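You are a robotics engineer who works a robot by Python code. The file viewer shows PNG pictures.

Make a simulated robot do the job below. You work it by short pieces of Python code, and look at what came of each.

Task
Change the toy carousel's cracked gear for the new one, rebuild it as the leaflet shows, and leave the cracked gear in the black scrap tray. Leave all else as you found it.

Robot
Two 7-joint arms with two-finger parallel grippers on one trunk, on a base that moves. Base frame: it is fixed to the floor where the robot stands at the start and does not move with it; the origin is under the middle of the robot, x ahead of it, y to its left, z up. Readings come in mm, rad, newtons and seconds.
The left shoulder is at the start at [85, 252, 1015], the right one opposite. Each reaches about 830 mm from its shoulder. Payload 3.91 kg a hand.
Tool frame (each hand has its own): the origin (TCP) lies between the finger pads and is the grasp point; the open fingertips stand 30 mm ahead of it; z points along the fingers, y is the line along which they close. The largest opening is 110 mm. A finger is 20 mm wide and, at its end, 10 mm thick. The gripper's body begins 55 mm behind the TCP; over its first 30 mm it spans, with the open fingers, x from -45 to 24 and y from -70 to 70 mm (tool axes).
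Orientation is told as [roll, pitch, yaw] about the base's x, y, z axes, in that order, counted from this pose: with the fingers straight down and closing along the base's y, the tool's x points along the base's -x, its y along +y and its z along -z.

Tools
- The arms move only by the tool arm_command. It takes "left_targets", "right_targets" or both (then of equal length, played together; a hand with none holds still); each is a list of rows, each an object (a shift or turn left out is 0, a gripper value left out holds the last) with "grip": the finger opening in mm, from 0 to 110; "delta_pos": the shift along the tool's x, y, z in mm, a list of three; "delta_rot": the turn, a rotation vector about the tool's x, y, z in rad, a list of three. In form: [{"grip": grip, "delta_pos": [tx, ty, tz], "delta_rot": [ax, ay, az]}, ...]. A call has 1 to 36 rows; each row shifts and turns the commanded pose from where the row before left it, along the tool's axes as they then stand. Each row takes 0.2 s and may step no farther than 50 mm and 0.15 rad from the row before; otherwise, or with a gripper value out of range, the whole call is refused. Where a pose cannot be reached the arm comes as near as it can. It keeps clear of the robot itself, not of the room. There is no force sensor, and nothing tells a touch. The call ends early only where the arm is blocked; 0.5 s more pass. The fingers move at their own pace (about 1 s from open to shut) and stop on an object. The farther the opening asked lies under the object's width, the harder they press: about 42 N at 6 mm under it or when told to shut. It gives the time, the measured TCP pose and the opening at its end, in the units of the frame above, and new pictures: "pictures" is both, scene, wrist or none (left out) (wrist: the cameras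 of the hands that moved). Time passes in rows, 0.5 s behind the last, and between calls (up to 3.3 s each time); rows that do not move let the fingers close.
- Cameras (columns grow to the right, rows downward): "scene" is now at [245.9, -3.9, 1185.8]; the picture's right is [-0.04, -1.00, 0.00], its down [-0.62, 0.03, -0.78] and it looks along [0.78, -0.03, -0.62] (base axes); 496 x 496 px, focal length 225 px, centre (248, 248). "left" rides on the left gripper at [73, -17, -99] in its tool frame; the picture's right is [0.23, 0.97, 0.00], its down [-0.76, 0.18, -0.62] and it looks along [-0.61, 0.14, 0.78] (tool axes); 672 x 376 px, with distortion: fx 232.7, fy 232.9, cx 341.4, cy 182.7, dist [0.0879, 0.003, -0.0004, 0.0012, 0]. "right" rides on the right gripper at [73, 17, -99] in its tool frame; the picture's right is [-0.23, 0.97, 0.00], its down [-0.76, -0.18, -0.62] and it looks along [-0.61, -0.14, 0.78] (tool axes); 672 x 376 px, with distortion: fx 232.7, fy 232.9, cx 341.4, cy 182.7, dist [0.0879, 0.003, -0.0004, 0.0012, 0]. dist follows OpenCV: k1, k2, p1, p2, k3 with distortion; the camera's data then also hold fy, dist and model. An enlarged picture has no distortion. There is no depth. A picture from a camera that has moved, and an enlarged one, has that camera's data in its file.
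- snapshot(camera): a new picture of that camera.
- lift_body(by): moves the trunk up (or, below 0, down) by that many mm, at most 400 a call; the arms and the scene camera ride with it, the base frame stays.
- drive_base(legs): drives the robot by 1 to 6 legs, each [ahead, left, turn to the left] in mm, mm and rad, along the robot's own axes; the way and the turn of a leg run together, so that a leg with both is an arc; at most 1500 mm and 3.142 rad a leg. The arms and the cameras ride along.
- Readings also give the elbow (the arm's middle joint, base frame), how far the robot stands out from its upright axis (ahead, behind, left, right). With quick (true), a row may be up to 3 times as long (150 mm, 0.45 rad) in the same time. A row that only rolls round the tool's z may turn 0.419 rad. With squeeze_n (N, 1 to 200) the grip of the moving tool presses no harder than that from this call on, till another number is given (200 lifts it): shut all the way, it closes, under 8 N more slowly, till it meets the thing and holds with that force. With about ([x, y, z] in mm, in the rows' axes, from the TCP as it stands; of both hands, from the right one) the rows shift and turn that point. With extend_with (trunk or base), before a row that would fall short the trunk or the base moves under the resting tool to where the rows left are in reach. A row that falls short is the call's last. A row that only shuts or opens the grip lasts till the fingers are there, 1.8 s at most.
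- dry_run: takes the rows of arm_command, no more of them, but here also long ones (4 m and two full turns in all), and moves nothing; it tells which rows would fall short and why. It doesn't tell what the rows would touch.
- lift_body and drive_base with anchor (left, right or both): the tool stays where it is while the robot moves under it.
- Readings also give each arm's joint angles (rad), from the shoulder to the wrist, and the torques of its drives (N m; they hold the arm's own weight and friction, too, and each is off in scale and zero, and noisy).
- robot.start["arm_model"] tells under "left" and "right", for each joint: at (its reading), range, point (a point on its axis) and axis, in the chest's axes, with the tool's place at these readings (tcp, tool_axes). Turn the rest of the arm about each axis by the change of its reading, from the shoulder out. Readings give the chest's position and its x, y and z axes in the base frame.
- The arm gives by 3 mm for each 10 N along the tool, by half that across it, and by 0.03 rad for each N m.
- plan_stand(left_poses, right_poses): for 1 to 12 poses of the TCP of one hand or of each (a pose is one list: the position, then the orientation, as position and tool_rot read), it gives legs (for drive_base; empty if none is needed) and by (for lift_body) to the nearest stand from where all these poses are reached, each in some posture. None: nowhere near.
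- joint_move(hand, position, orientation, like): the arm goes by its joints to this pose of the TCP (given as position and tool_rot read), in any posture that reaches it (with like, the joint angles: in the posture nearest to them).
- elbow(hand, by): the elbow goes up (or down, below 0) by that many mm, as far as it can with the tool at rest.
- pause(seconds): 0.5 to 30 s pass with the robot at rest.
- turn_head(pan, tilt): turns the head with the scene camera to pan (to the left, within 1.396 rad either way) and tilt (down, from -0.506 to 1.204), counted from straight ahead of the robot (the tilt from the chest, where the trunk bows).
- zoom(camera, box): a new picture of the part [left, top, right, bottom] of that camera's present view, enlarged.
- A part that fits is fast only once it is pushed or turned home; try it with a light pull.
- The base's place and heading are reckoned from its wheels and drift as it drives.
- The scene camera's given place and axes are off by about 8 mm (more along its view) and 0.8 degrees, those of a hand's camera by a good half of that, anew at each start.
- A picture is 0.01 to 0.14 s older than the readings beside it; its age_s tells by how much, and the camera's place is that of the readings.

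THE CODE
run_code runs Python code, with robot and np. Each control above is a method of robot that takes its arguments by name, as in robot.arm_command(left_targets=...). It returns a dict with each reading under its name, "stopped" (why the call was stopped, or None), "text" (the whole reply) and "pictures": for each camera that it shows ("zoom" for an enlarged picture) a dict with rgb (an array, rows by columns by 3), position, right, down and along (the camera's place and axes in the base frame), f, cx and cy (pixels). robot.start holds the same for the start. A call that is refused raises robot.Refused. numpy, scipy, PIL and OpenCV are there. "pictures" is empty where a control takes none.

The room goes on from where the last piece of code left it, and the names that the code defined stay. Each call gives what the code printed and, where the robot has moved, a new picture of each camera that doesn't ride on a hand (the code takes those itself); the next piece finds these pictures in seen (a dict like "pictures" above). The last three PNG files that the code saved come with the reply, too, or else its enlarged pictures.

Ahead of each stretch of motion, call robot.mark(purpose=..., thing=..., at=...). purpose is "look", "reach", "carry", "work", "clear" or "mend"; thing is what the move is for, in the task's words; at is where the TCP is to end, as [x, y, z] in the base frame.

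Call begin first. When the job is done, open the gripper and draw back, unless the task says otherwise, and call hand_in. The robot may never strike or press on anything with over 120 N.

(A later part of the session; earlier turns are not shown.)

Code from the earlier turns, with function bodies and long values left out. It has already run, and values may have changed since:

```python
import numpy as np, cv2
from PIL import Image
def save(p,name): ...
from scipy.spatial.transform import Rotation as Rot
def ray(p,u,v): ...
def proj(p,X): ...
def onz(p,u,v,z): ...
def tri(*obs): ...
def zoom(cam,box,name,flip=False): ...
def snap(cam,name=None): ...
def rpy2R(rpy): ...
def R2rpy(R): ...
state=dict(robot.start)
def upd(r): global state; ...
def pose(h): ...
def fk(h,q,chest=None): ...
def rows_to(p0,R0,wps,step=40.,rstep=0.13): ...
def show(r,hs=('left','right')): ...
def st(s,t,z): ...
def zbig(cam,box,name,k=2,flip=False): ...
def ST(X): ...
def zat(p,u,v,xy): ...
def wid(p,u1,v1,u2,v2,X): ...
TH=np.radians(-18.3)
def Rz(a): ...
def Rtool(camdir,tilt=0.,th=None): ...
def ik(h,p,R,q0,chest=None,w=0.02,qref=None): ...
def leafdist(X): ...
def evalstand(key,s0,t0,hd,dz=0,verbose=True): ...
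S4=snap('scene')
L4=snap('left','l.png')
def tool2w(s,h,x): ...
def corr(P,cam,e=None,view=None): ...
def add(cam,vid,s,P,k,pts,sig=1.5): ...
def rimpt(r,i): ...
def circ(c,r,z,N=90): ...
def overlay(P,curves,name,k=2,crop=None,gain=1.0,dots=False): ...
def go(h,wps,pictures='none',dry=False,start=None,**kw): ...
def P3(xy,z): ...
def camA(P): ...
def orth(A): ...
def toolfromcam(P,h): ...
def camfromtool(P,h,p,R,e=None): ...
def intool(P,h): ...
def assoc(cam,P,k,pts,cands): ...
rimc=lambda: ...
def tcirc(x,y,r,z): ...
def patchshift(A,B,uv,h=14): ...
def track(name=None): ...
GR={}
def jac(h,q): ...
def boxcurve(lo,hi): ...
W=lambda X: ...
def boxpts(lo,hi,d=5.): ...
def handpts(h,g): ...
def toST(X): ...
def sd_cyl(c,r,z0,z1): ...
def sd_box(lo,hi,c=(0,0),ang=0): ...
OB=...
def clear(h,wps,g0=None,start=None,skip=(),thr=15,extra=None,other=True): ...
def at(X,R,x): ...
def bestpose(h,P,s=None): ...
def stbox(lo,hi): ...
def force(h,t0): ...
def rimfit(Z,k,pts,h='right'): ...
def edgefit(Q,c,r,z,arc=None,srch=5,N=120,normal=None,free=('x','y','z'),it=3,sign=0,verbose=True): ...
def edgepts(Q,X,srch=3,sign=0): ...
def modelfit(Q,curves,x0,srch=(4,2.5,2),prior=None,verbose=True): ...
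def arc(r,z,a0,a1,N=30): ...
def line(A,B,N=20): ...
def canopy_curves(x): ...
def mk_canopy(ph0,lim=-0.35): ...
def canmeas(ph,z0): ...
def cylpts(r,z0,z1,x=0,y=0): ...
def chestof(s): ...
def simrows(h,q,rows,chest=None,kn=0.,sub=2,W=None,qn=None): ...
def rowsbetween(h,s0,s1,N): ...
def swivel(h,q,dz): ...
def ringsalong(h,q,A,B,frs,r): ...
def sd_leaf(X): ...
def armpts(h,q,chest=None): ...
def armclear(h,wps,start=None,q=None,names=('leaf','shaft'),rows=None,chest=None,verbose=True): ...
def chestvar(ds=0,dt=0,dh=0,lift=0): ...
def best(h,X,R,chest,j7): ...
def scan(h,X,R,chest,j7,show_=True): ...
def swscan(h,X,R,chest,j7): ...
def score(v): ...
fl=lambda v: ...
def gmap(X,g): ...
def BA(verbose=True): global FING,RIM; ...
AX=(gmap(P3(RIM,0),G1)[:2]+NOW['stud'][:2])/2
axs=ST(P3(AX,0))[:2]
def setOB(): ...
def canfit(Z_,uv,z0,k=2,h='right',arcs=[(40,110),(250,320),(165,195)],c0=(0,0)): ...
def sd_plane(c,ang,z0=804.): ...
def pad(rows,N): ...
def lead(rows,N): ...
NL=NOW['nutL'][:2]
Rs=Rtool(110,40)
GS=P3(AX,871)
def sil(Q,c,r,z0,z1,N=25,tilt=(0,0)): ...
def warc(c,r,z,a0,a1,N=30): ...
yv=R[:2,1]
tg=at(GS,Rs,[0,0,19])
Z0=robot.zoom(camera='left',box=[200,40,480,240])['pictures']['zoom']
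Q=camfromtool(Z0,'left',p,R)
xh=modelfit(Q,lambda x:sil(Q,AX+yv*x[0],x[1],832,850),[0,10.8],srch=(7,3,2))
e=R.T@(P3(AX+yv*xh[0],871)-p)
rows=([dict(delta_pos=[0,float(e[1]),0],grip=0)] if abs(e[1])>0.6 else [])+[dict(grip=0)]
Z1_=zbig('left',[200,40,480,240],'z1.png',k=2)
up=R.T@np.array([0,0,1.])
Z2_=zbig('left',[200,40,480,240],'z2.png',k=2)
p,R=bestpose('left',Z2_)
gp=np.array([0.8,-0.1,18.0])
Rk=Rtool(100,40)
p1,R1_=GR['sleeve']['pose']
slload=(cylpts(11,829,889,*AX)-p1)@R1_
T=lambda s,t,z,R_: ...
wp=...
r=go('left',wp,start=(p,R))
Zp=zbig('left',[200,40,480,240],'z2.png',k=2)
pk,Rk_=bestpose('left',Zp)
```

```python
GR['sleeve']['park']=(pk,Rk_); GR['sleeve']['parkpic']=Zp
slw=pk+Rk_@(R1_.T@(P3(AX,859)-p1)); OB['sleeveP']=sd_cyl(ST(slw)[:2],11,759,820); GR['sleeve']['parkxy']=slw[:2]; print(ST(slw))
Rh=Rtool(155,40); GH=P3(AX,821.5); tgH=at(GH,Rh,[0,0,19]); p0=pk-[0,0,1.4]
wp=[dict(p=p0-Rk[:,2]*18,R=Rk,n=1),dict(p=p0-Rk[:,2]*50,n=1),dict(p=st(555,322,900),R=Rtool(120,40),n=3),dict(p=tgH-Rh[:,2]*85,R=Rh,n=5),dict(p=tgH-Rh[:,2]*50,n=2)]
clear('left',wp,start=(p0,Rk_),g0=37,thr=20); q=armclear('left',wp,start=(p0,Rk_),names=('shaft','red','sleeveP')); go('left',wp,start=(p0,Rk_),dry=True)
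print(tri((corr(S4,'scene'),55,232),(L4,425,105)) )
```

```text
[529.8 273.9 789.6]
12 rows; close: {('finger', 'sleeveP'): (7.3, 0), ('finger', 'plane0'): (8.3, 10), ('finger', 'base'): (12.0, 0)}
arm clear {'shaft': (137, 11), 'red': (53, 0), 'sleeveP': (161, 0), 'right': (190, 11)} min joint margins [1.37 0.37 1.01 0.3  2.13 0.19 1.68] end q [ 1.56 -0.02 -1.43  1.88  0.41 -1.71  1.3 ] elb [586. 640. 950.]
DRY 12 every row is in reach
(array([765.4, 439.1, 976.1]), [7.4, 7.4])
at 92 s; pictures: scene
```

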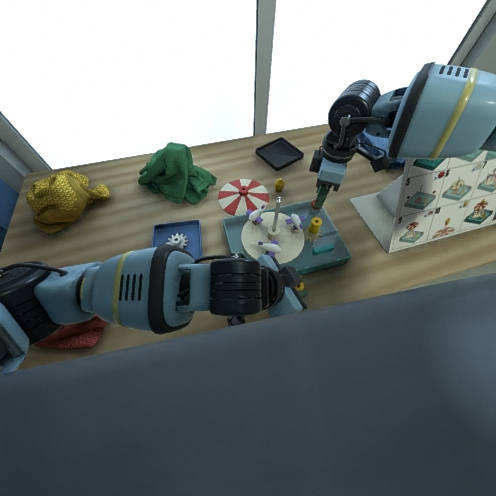

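```python
robot.mark(purpose='clear',thing='sleeve',at=fl(p0-Rk[:,2]*50))
r=upd(robot.arm_command(left_targets=[dict(grip=37)]))
GR['sleeve']['parkpic2']=robot.zoom(camera='left',box=[200,40,480,240])['pictures']['zoom']
robot.mark(purpose='reach',thing='platform',at=fl(tgH))
r=go('left',wp,start=(p0,Rk_)); st16=dict(state)
Zl=zbig('left',[170,0,510,240],'z1.png',k=2); p,R=bestpose('left',Zl); Q=camfromtool(Zl,'left',p,R); yv=R[:2,1]
xh=modelfit(Q,lambda x:sil(Q,AX+yv*x[0],x[1],835,915),[0,4],srch=(6,3,2))
xb=modelfit(Q,lambda x:sil(Q,AX+yv*x[0],x[1],808,826),[0,13.5],srch=(6,3,2))
overlay(Q,sil(Q,AX+yv*xh[0],4,829,922)+[circ(AX+yv*xb[0],xb[1],829),circ(AX+yv*xb[0],xb[1],804.5),circ(AX+yv*xb[0],75,804.5),circ(AX+yv*xh[0],2,933)],'z1.png',dots=True)
Zx=zbig('scene',[225,170,345,310],'z2.png',k=2)
```

```text
12 rows; t 95.0 err [-0.9  1.4 -1.6] rot [ 0.004 -0.004  0.003]
left [688.1  85.1 872.8] [ 0.007 -0.698 -0.757] grip 36.6 q [ 1.56 -0.02 -1.43  1.88  0.4  -1.72  1.3 ] elb [756. 424. 946.]
   elbow st [584.1 640.3 946.5] leaf 635 chest [389.7, 348.8, 1117.7]
fit [0.504 3.344] +- [0.021 0.021] n 35 med 0.06
fit [ 0.499 13.237] +- [0.062 0.062] n 16 med 0.22
at 95 s; pictures: scene, z1.png, z2.png
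```

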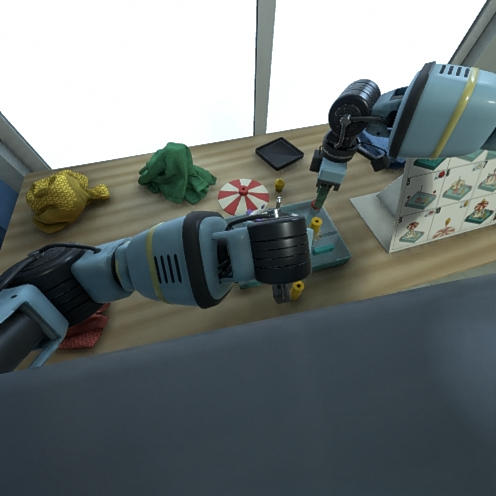

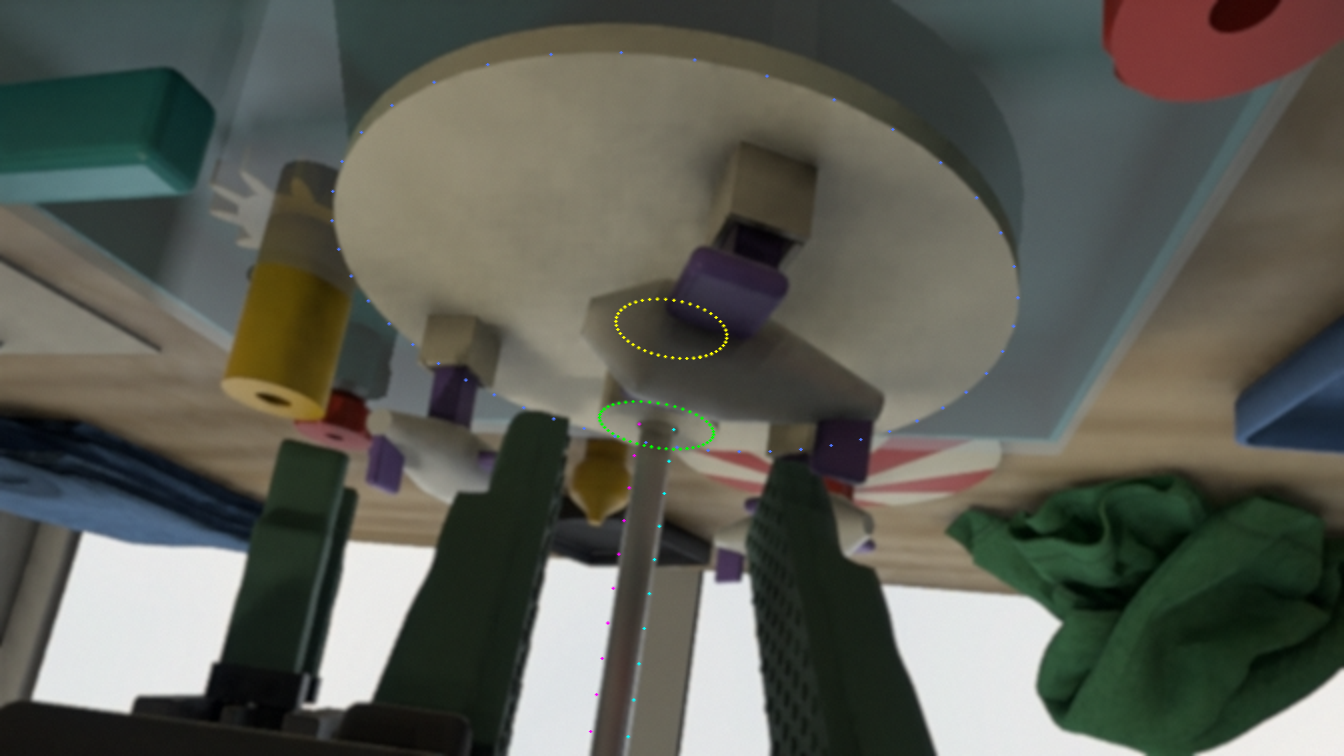

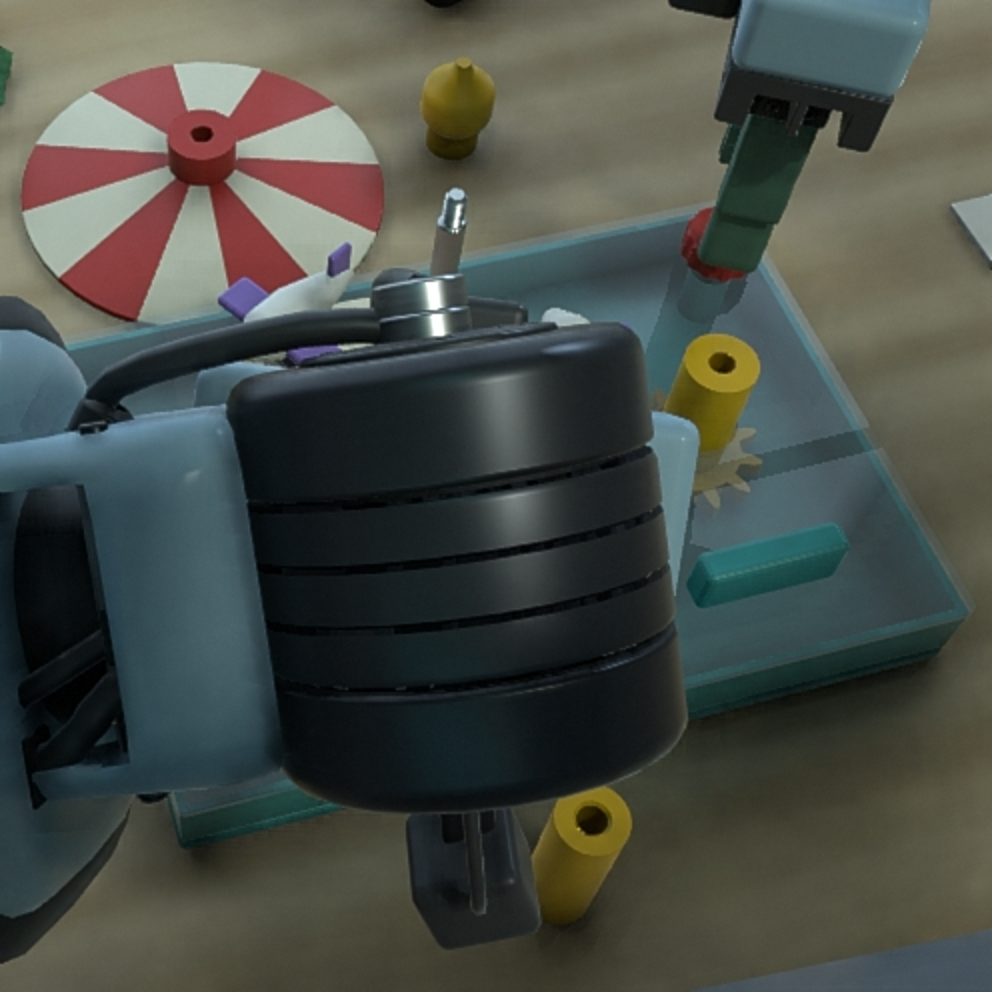

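```python
def platfit(Q,x0,arcs,srch=(6,3,2),prior=(3,3,3,.02,.02)):
    def cv_(x):
        A=Rot.from_rotvec([x[3],x[4],0]).as_matrix()
        return [warc((0,0),75,0,a0,a1,40)@A.T+x[:3] for a0,a1 in arcs]+[warc((0,0),75,-4.2,125,185,20)@A.T+x[:3]]
    return modelfit(Q,cv_,x0,srch=srch,prior=prior)
xp=platfit(Q,[AX[0],AX[1],804.5,0,0],[(60,150),(150,245)])
tgH=at(P3(AX+yv*0.5,821.8),Rh,[0,0,19])
r=go('left',[dict(p=tgH-Rh[:,2]*14,R=Rh,n=3,grip=35),dict(p=tgH,n=2)],start=(p,R))
Z0=zbig('left',[130,0,560,240],'z1.png',k=2); p,R=bestpose('left',Z0); Q=camfromtool(Z0,'left',p,R)
xp=platfit(Q,[AX[0],AX[1],804.5,0,0],[(60,110),(200,245)])
xh=modelfit(Q,lambda x:sil(Q,AX+yv*x[0],4,835,880),[0],srch=(5,3,2)); print('hub in tool',R.T@(P3(AX+yv*xh[0],821.8)-p))
overlay(Q,sil(Q,AX+yv*xh[0],4,829,922)+[circ(xp,13.4,xp[2]+24.5),circ(xp,75,xp[2])],'z1.png',dots=True)
```

```text
fit [721.987  53.772 804.262  -0.001   0.001] +- [0.034 0.032 0.057 0.001 0.001] n 86 med 0.07
5 rows; t 96.4 err [ 0.3 -0.  -0.4] rot [-0.005  0.001 -0.004]
left [713.  62. 836.] [-0.005 -0.701 -0.757] grip 34.6 q [ 1.54 -0.02 -1.47  1.73  0.37 -1.56  1.27] elb [754. 426. 938.]
   elbow st [581.8 640.7 938.1] leaf 635 chest [389.4, 348.6, 1120.1]
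fit [722.8    53.355 804.754  -0.009  -0.007] +- [0.025 0.028 0.037 0.001 0.001] n 99 med 0.19
fit [0.133] +- [0.027] n 12 med 0.04
hub in tool [-0.148 -0.436 18.475]
at 96 s; pictures: scene, z1.png
```

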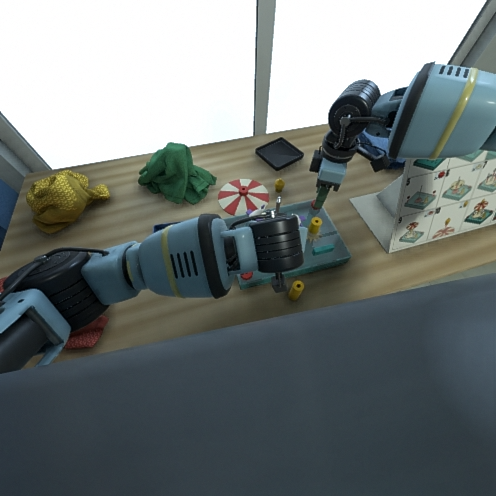

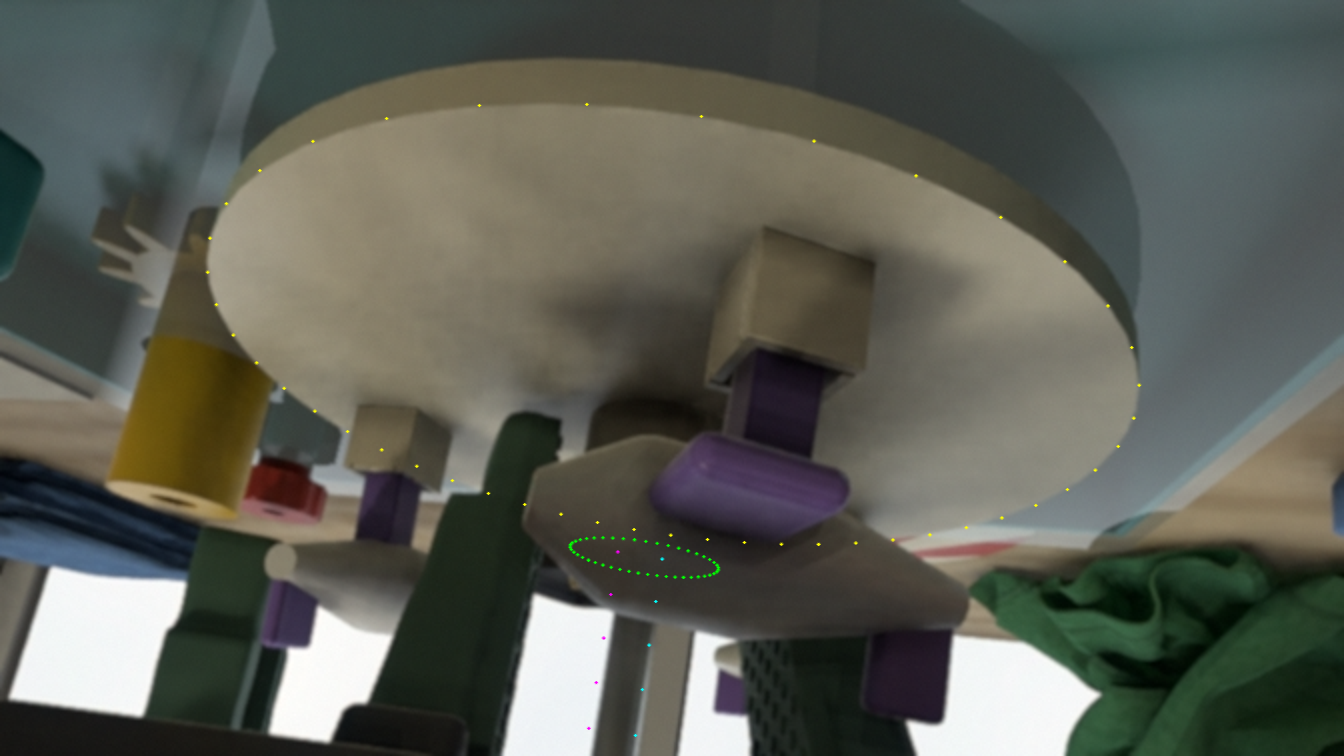

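```python
r=upd(robot.arm_command(left_targets=[dict(grip=0)])); show(r,('left',)); tl0=state['left_joint torques']
Z1_=robot.zoom(camera='left',box=[130,0,560,240])['pictures']['zoom']; p,R=bestpose('left',Z1_); Q=camfromtool(Z1_,'left',p,R)
xp=platfit(Q,[AX[0],AX[1],804.5,0,0],[(60,110),(110,200),(200,245)]); GR['plat']=dict(pose=(p,R),pic=Z1_,fit=xp); print('plat centre in tool',R.T@(xp[:3]-p))
up=R.T@np.array([0,0,1.]); rows=[dict(delta_pos=fl(up*d_)) for d_ in(3,6,10,12,12,12)]
armclear('left',None,rows=rows+[dict(delta_pos=fl(up*12))]*8,names=('shaft','red'))
robot.mark(purpose='carry',thing='platform',at=fl(at(st(590,478,781),Rtool(88,40),[0,0,19])))
r=upd(robot.arm_command(left_targets=rows)); show(r,('left',)); print(force('left',tl0),pose('left')[0]-p)
Z2_=zbig('left',[130,0,560,240],'z1.png',k=2); track()
```

```text
left [712.7  63.1 836.6] [-0.005 -0.701 -0.757] grip 27.0 q [ 1.54 -0.02 -1.47  1.74  0.37 -1.56  1.27] elb [754. 423. 940.]
fit [721.631  53.315 804.435  -0.001   0.002] +- [0.017 0.017 0.025 0.    0.   ] n 125 med 0.09
plat centre in tool [10.299  0.032 33.009]
arm clear {'shaft': (96, 0), 'red': (59, 0), 'right': (163, 6)} min joint margins [1.22 0.3  1.1  0.7  2.27 0.19 1.73] end q [ 1.75 -0.1  -1.23  1.81  0.6  -1.82  1.2 ] elb [ 608.  613. 1014.]
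left [711.8  63.3 893.2] [-0.004 -0.7   -0.756] grip 27.0 q [ 1.61 -0.04 -1.39  1.79  0.46 -1.66  1.25] elb [760. 415. 967.]
[ 1.3 -1.8  0.3] [-0.18   0.703 56.885]
wFL [0.14 0.26] 0.98 | wFR [-1.2  -0.46] 0.86 | nutL [0.42 0.22] 0.85 | foot [ 1.11 -2.09] 1.0 |
at 99 s; pictures: scene, z1.png, trk.png
```

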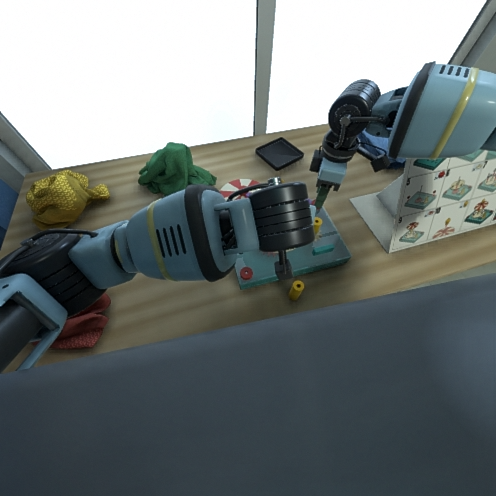

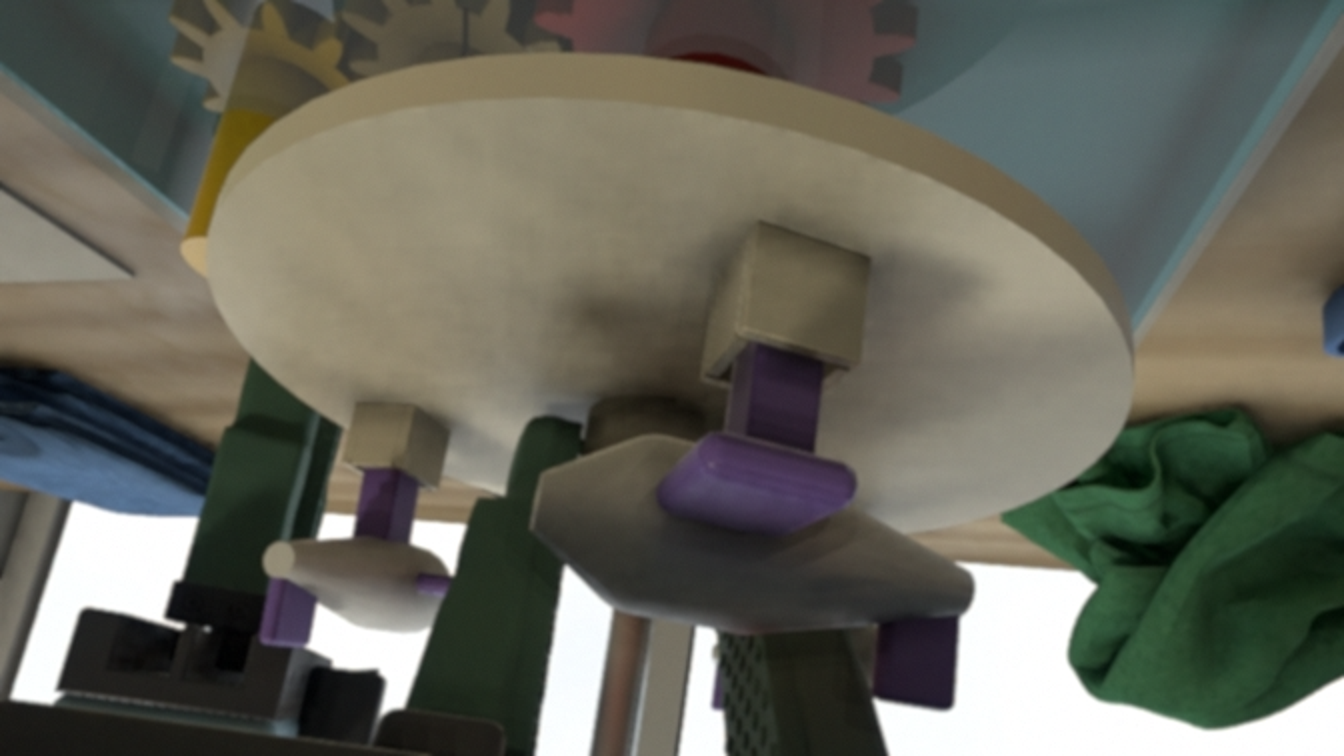

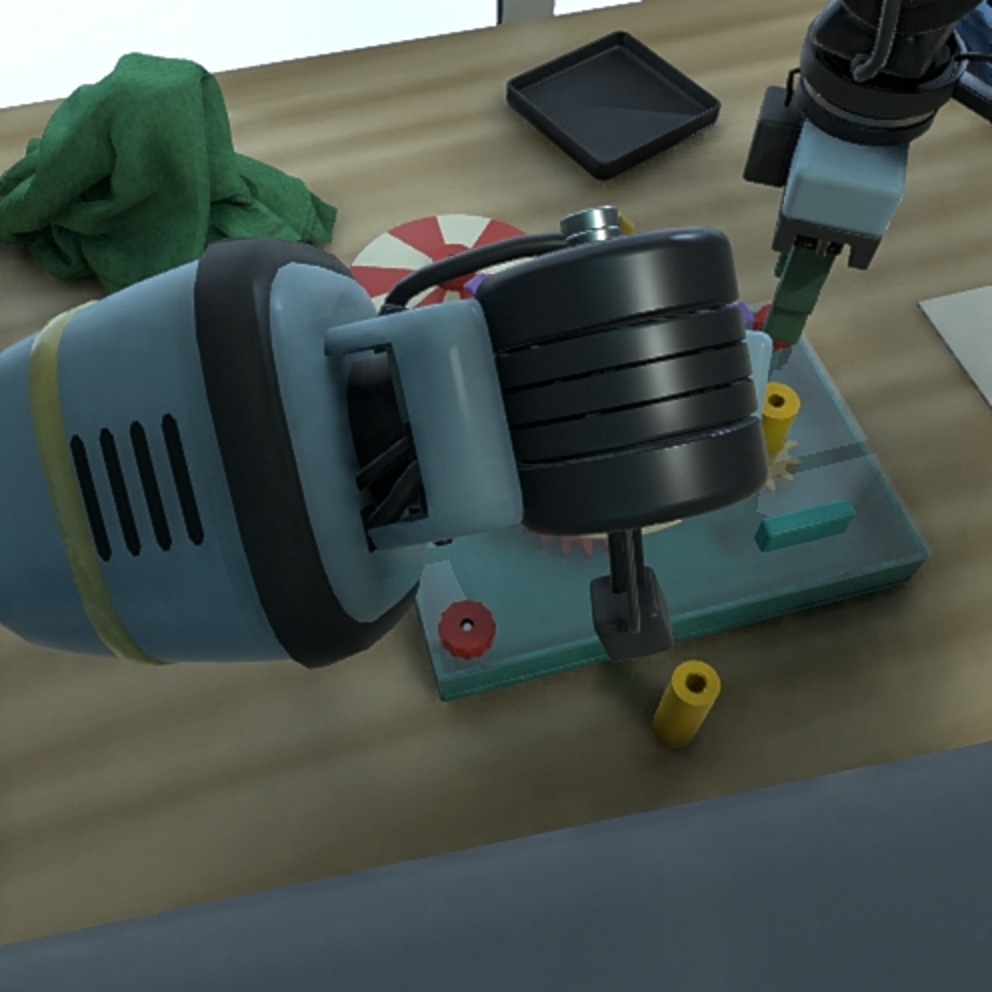

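```python
r=upd(robot.arm_command(left_targets=[dict(delta_pos=fl(up*d_)) for d_ in(8,13,14,14,14,14,15)])); show(r,('left',)); print(force('left',tl0),pose('left')[0]-p)
Z2_=zbig('left',[130,0,560,240],'z1.png',k=2); track(); GR['plat']['uppic']=Z2_; GR['plat']['upfull']=snap('left','l.png'); GR['plat']['up']=bestpose('left',Z2_)
p1,R1_=GR['plat']['pose']
pl_=[circ(AX,75,z,60) for z in(800,804.5)]+[circ(AX,40,800,30),circ(AX,5,800,8)]
for an in(155,35,275): pl_.append(boxpts([33,-32,830],[80,22,855],8)@Rz(TH+np.radians(an)).T+P3(AX,0))
plload=(np.vstack(pl_)-p1)@R1_; gpP=R1_.T@(P3(GR['plat']['fit'],804.45)-p1)
for k_ in('plat','hub','plane0','plane1','plane2'): OB.pop(k_)
OB['redhub']=sd_cyl(axs,15,790,800.5)
PLP=st(588,482,0)[:2]; p,R=GR['plat']['up']
T=lambda s,t,z,d_,n_:dict(p=at(st(s,t,z),Rtool(d_,40),gpP),R=Rtool(d_,40),n=n_)
wp=[T(652,335,957,140,3),T(625,405,940,118,4),T(598,462,885,98,4),T(589,480,825,88,3),T(588,482,790,88,2),T(588,482,773,88,1),T(588,482,766,88,1),T(588,482,762.3,88,1)]
clear('left',wp,start=(p,R),extra=plload,thr=30); armclear('left',wp,start=(p,R),names=('shaft','red')); go('left',wp,start=(p,R),dry=True)
```

```text
left [713.8  62.5 983. ] [-0.004 -0.7   -0.756] grip 27.0 q [ 1.74 -0.1  -1.23  1.81  0.59 -1.81  1.2 ] elb [ 773.  395. 1008.]
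[ 3.  -2.6  0.4] [  1.82   -0.097 146.685]
wFL [0.16 0.26] 0.98 | wFR [-1.16 -1.  ] 0.85 | nutL [0.42 0.23] 0.95 | blueFL [1.19 1.19] 0.99 | blueFR [ 1.06 -0.01] 0.99 | foot [ 1.16 -3.3 ] 0.99 | 
19 rows; close: {('cam', 'red'): (-2.4, 16), ('load', 'table'): (-2.4, 18), ('finger', 'table'): (4.8, 18), ('load', 'shaft'): (13.8, 0), ('load', 'blue'): (18.4, 18), ('finger', 'shaft'): (21.2, 0), ('load', 'base'): (22.8, 15), ('load', 'right'): (24.7, 0), ('load', 'nutL'): (27.9, 14)}
arm clear {'shaft': (179, 0), 'red': (38, 18), 'right': (199, 0)} min joint margins [1.23 0.38 1.35 0.16 1.58 0.22 1.86] end q [ 1.23  0.82 -1.18  2.19  1.18 -1.   -0.34] elb [492. 909. 928.]
DRY 19 every row is in reach
at 100 s; pictures: scene, z1.png, trk.png, l.png
```

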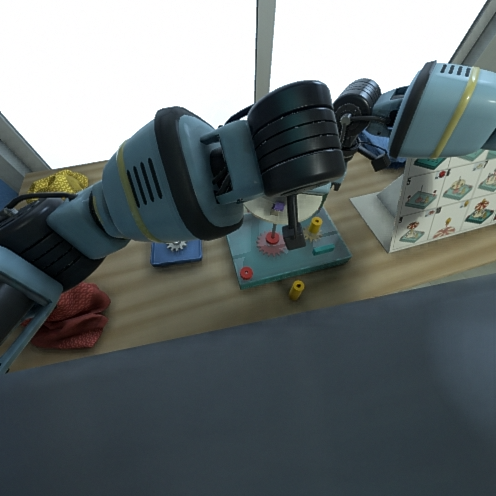

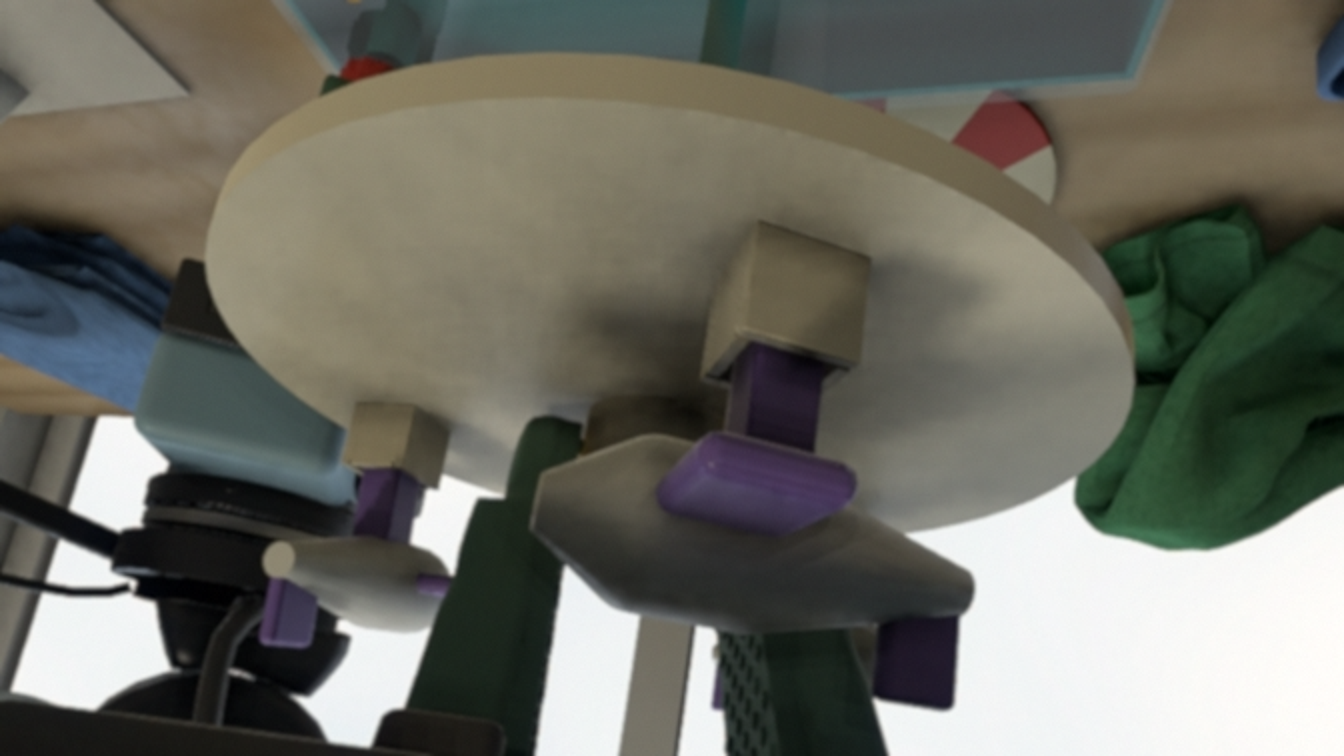

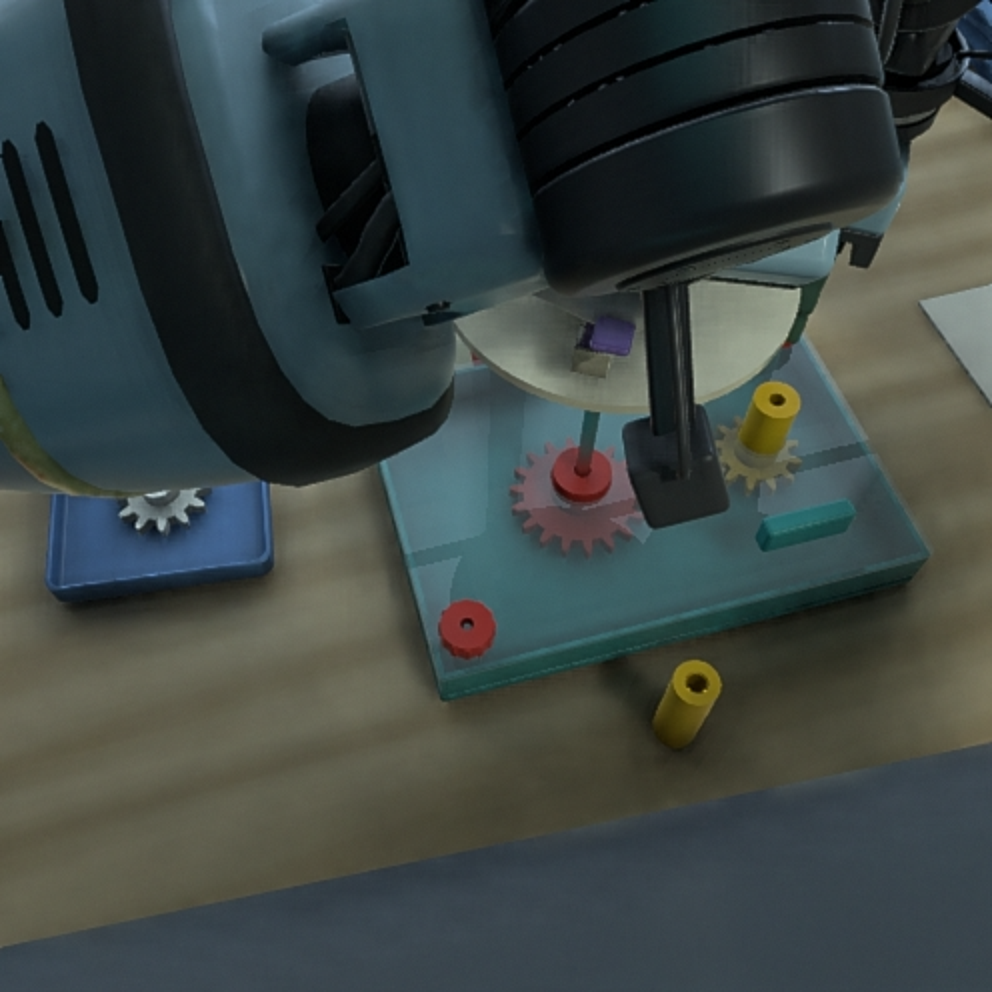

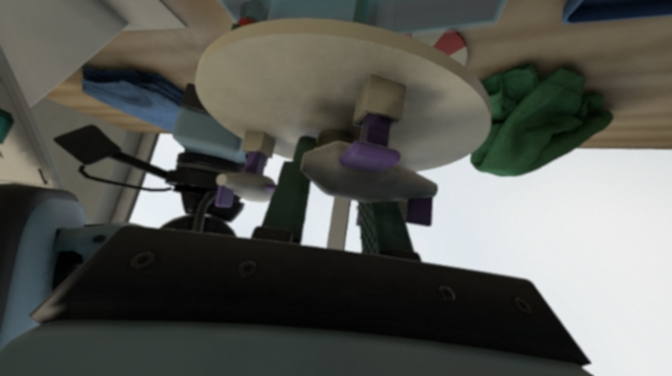

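```python
Zc_=robot.zoom(camera='scene',box=[0,260,130,390])['pictures']['zoom']; Sc=corr(Zc_,'scene'); hsv=cv2.cvtColor(Zc_['rgb'],cv2.COLOR_RGB2HSV)
m=(((hsv[...,0]<7)|(hsv[...,0]>172))&(hsv[...,1]>110)).astype(np.uint8); m=cv2.morphologyEx(m,cv2.MORPH_OPEN,np.ones((3,3))); vv,uu=np.nonzero(m)
for z in(760,790,820):
    Y=np.array([ST(onz(Sc,u,v,z)) for u,v in zip(uu[::25],vv[::25])]); print(z,[(s0,Y[(Y[:,0]>=s0)&(Y[:,0]<s0+25),1].min()) for s0 in range(525,675,25) if ((Y[:,0]>=s0)&(Y[:,0]<s0+25)).any()])
Image.fromarray(Zc_['rgb']).save('z1.png')
OB['red']=sd_box([545,660,755],[760,900,830])
PLP=st(588,475,0)[:2]
wp=[T(652,335,957,140,3),T(625,402,940,118,4),T(598,458,885,98,4),T(589,474,825,88,3),T(588,475,790,88,2),T(588,475,773,88,1),T(588,475,766,88,1),T(588,475,762.3,88,1)]
clear('left',wp,start=(p,R),extra=plload,thr=25); armclear('left',wp,start=(p,R),names=('shaft','red'))
```

```text
760 [(525, np.float64(695.5)), (550, np.float64(683.4)), (575, np.float64(671.0)), (600, np.float64(672.3)), (625, np.float64(668.3)), (650, np.float64(677.5))]
790 [(525, np.float64(673.3)), (550, np.float64(660.4)), (575, np.float64(655.7)), (600, np.float64(653.1)), (625, np.float64(656.9)), (650, np.float64(677.1))]
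820 [(525, np.float64(651.1)), (550, np.float64(640.4)), (575, np.float64(641.5)), (600, np.float64(637.9)), (625, np.float64(650.6)), (650, np.float64(669.4))]
19 rows; close: {('load', 'table'): (-2.4, 18), ('finger', 'table'): (4.8, 18), ('load', 'shaft'): (13.8, 0), ('cam', 'red'): (14.6, 16), ('load', 'base'): (16.1, 15), ('load', 'blue'): (18.4, 18), ('finger', 'shaft'): (21.2, 0), ('load', 'nutL'): (21.7, 14), ('load', 'right'): (24.7, 0)}
arm clear {'shaft': (179, 0), 'red': (37, 18), 'right': (199, 0)} min joint margins [1.23 0.38 1.35 0.16 1.6  0.22 1.86] end q [ 1.24  0.79 -1.19  2.18  1.17 -1.   -0.32] elb [496. 903. 926.]
at 100 s; pictures: z1.png
```

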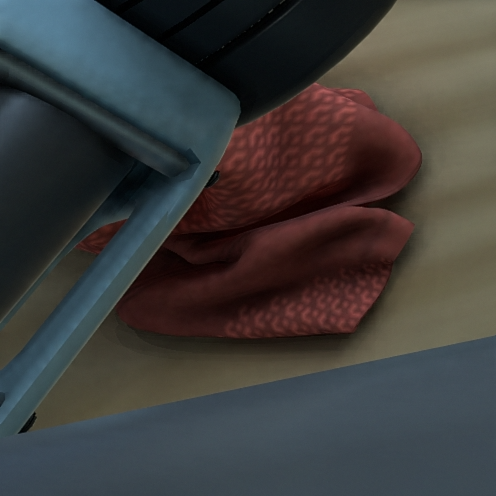

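```python
r=go('left',wp,start=(p,R))
Zp=zbig('left',[130,0,560,240],'z1.png',k=2); pk,Rk_=bestpose('left',Zp); c_=pk+Rk_@gpP; print('plat top centre',ST(c_),'tilt',(Rk_@R1_.T)[:,2].round(4))
Zs17=zbig('scene',[215,185,360,300],'z2.png',k=2.5); st17=dict(state)
```

```text
19 rows; t 104.4 err [-2.4  0.7  3.7] rot [-0.001  0.     0.006]
left [709.6 279.6 797.9] [ 0.    -0.699 -1.919] grip 26.6 q [ 1.23  0.79 -1.18  2.19  1.16 -1.   -0.31] elb [754. 702. 926.]
   elbow st [495.5 902.7 925.8] leaf 904 chest [389.0, 349.5, 1119.9]
plat top centre [585.1 474.7 765.9] tilt [-0.003  0.001  1.   ]
at 104 s; pictures: scene, z1.png, z2.png
```

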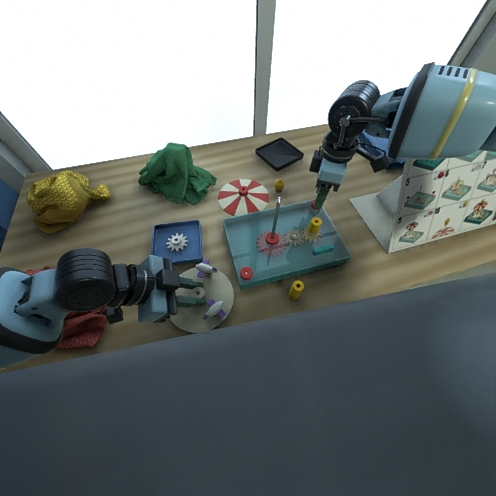

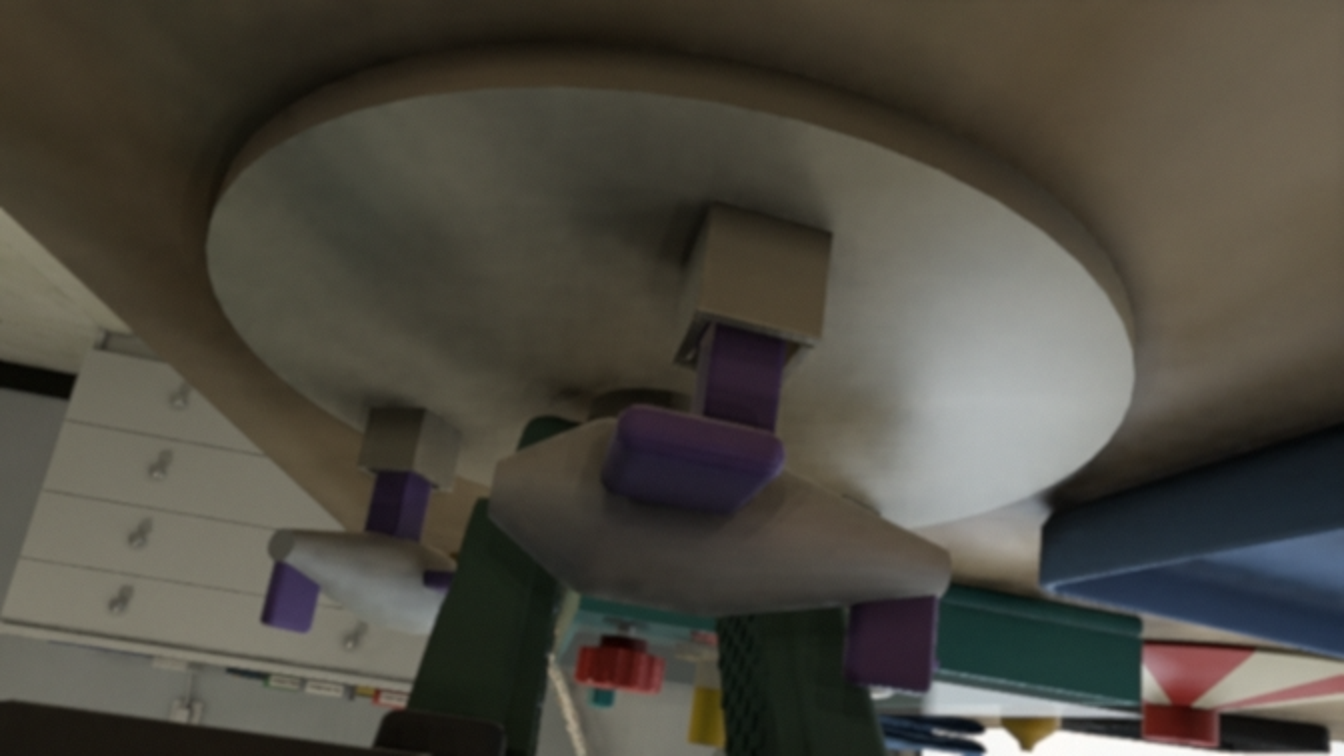

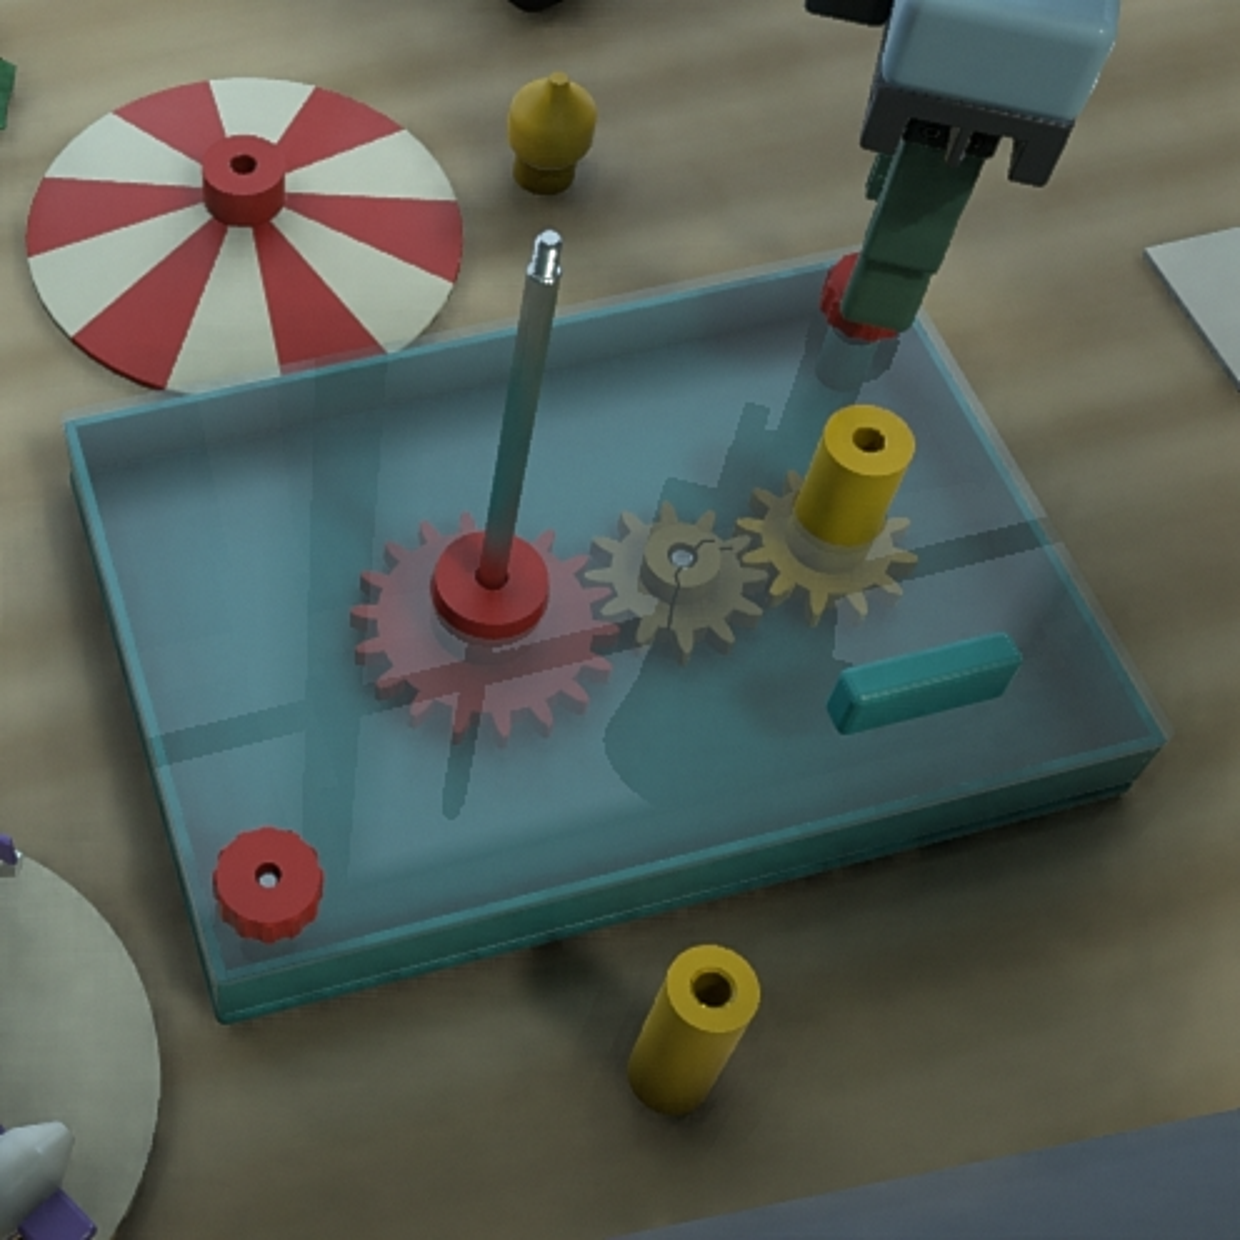

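```python
tl0=state['left_joint torques']; dn=Rk_.T@np.array([0,0,-1.])
r=upd(robot.arm_command(left_targets=[dict(delta_pos=fl(dn*2.5))])); show(r,('left',)); print(force('left',tl0))
Zp=zbig('left',[130,0,560,240],'z1.png',k=2); pk2,Rk2=bestpose('left',Zp); print(pk2-pk,ST(pk2+Rk2@gpP))
```

```text
left [709.8 279.3 797.8] [ 0.001 -0.702 -1.918] grip 26.6 q [ 1.23  0.79 -1.18  2.19  1.16 -1.   -0.31] elb [754. 702. 926.]
[-0.2  0.9 -3.8]
[ 0.17  -0.364 -0.066] [585.4 474.4 765.9]
at 105 s; pictures: scene, z1.png
```

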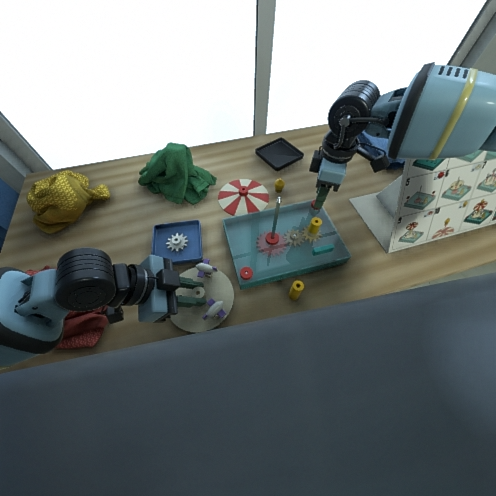

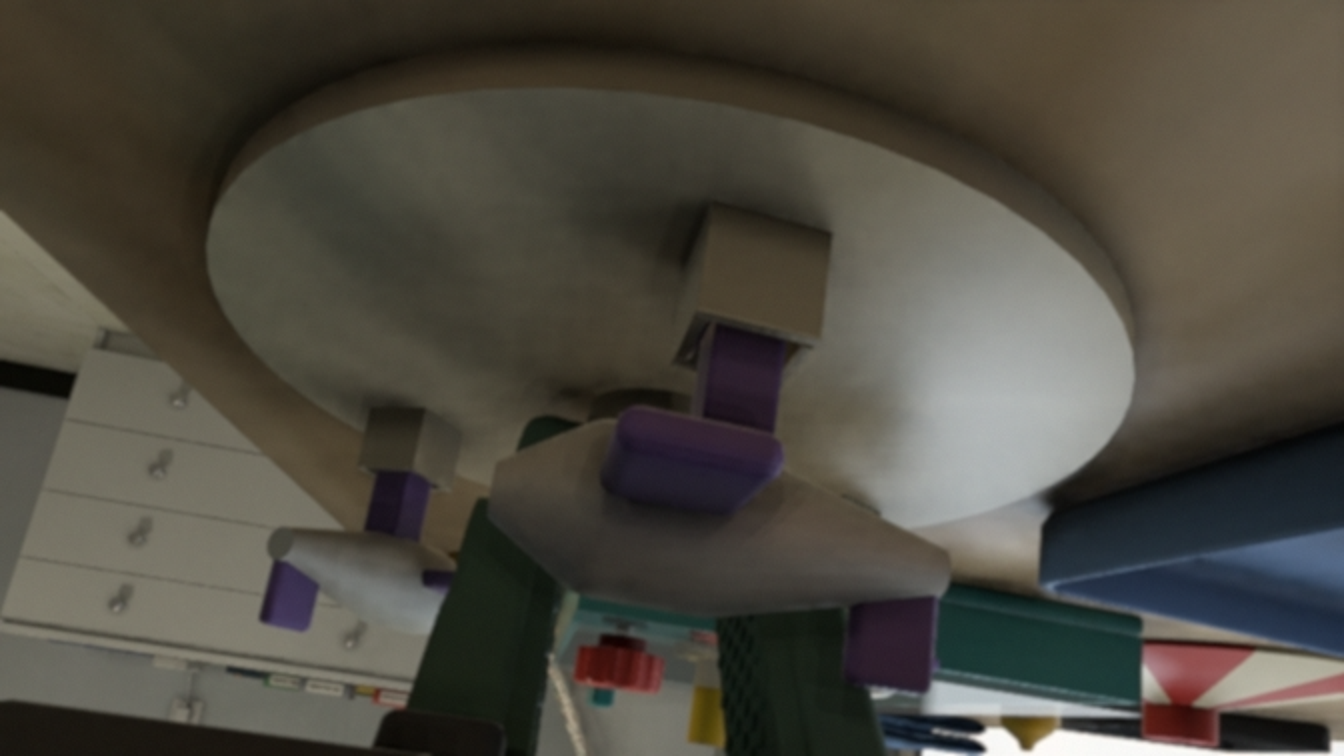

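```python
GR['plat']['park']=(pk2,Rk2); GR['plat']['parkpic']=Zp; c_=pk2+Rk2@gpP; plc=ST(c_)[:2]
OB['platP']=sd_cyl(plc,75,759,765.5); OB['hubP']=sd_cyl(plc,13.5,759,790)
for k_,an in enumerate((155,35,275)): OB['planeP%d'%k_]=sd_plane(plc,an-67+3,765.3)
OB['tab']=sd_box([598,157,790],[611,209,811])
p0=pk2.copy()
wp=[dict(p=p0-Rk2[:,2]*15,R=Rk2,n=1),dict(p=p0-Rk2[:,2]*60,n=2),dict(p=st(588,500,885),R=Rtool(70,30),n=3),dict(p=st(590,430,890),R=Rtool(20,8),n=7),dict(p=st(592,375,885),R=Rtool(-20,0),n=6),dict(p=P3(NL,873),R=Rtool(-28),n=1),dict(p=P3(NL,850),n=2)]
clear('left',wp,start=(p0,Rk2),g0=35,thr=20); q=armclear('left',wp,start=(p0,Rk2),names=('shaft','red'))
rows=[dict(delta_pos=[0,0,25])]+[dict(delta_rot=[0,0,-0.2])]*27
qs=simrows('left',q,rows); print([(i,round(-28+np.degrees(0.2*i)),qs[i][6].round(2)) for i in(0,20,22,24,25,26,27)])
for dd in(-75,-65,-55,-45,-35,-28,-20):
    HP=handpts('left',40); R_=Rtool(dd); print(dd,{k:round(float(OB['shaft'](toST(X@R_.T+P3(NL,825))).min()),1) for k,X in HP.items()})
print(simrows('left',q,[dict(delta_rot=[0,0,0.2])]*4)[-1])
```

```text
22 rows; close: {('finger', 'hubP'): (4.0, 0), ('cam', 'red'): (4.9, 1), ('finger', 'planeP0'): (5.8, 1), ('finger', 'planeP1'): (7.2, 0), ('finger', 'platP'): (8.6, 0), ('finger', 'planeP2'): (10.6, 0), ('finger', 'nutL'): (10.8, 21), ('finger', 'table'): (14.1, 0), ('body', 'planeP0'): (19.4, 0)}
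arm clear {'shaft': (109, 21), 'red': (51, 0), 'right': (174, 19)} min joint margins [1.1  0.48 1.03 0.22 1.35 0.29 1.13] end q [ 1.82  0.09 -1.53  1.77  1.33 -1.64 -1.87] elb [ 622.  672. 1027.]
[(0, -28, np.float64(-1.88)), (20, 201, np.float64(1.87)), (22, 224, np.float64(2.26)), (24, 247, np.float64(2.66)), (25, 258, np.float64(2.86)), (26, 270, np.float64(3.0)), (27, 281, np.float64(3.0))]
-75 {'finger': 89.9, 'body': 74.1, 'cam': 8.7, 'wrist': 71.5}
-65 {'finger': 96.3, 'body': 81.3, 'cam': 6.7, 'wrist': 71.6}
-55 {'finger': 100.4, 'body': 85.0, 'cam': 6.2, 'wrist': 71.6}
-45 {'finger': 100.9, 'body': 85.3, 'cam': 15.0, 'wrist': 71.7}
-35 {'finger': 97.1, 'body': 82.1, 'cam': 32.7, 'wrist': 71.7}
-28 {'finger': 92.8, 'body': 77.8, 'cam': 44.8, 'wrist': 71.6}
-20 {'finger': 87.8, 'body': 70.9, 'cam': 57.5, 'wrist': 71.6}
[ 1.874  0.087 -1.581  1.766  1.368 -1.583 -2.66 ]
at 105 s; pictures: none, as the robot has not moved
```

```python
robot.mark(purpose='clear',thing='platform',at=fl(p0-Rk2[:,2]*60))
r=upd(robot.arm_command(left_targets=[dict(delta_pos=fl(-dn*4.5)),dict(grip=35)]))
Z0=robot.zoom(camera='left',box=[130,0,560,240])['pictures']['zoom']; GR['plat']['parkpic2']=Z0; p0,R0_=bestpose('left',Z0); GR['plat']['park2']=(p0,R0_); print(p0-pk2)
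wp=[dict(p=p0-Rk2[:,2]*15,R=Rk2,n=1),dict(p=p0-Rk2[:,2]*60,n=2),dict(p=st(588,500,885),R=Rtool(70,30),n=3),dict(p=st(590,430,890),R=Rtool(15,8),n=8,grip=38),dict(p=st(592,375,885),R=Rtool(-32,0),n=6),dict(p=P3(NL,873),R=Rtool(-40),n=1),dict(p=P3(NL,850),n=2)]
clear('left',wp,start=(p0,R0_),g0=35,thr=20)
robot.mark(purpose='reach',thing='near red nut',at=fl(P3(NL,825)))
r=go('left',wp,start=(p0,R0_)); st18=dict(state)
Zl=zbig('left',[210,40,460,220],'z1.png',k=2); Zr=zbig('right',[220,40,470,220],'z2.png',k=2)
```

```text
[ 0.247  0.498 -1.032]
23 rows; close: {('cam', 'red'): (3.7, 1), ('finger', 'hubP'): (4.0, 0), ('finger', 'planeP0'): (5.6, 1), ('finger', 'platP'): (7.5, 0), ('finger', 'planeP1'): (7.8, 0), ('finger', 'nutL'): (11.4, 22), ('finger', 'planeP2'): (11.8, 0), ('finger', 'table'): (13.0, 0), ('body', 'planeP0'): (19.1, 0)}
23 rows; t 110.6 err [ 0.1 -0.1  0.6] rot [ 0.003  0.003 -0.   ]
left [677.2 160.  850.6] [ 0.001 -0.004  2.124] grip 38.0 q [ 1.83  0.08 -1.53  1.76  1.33 -1.64 -2.08] elb [ 804.  442. 1024.]
   elbow st [ 625.1  672.1 1024.5] leaf 667 chest [389.1, 348.8, 1118.0]
at 111 s; pictures: scene, z1.png, z2.png
```

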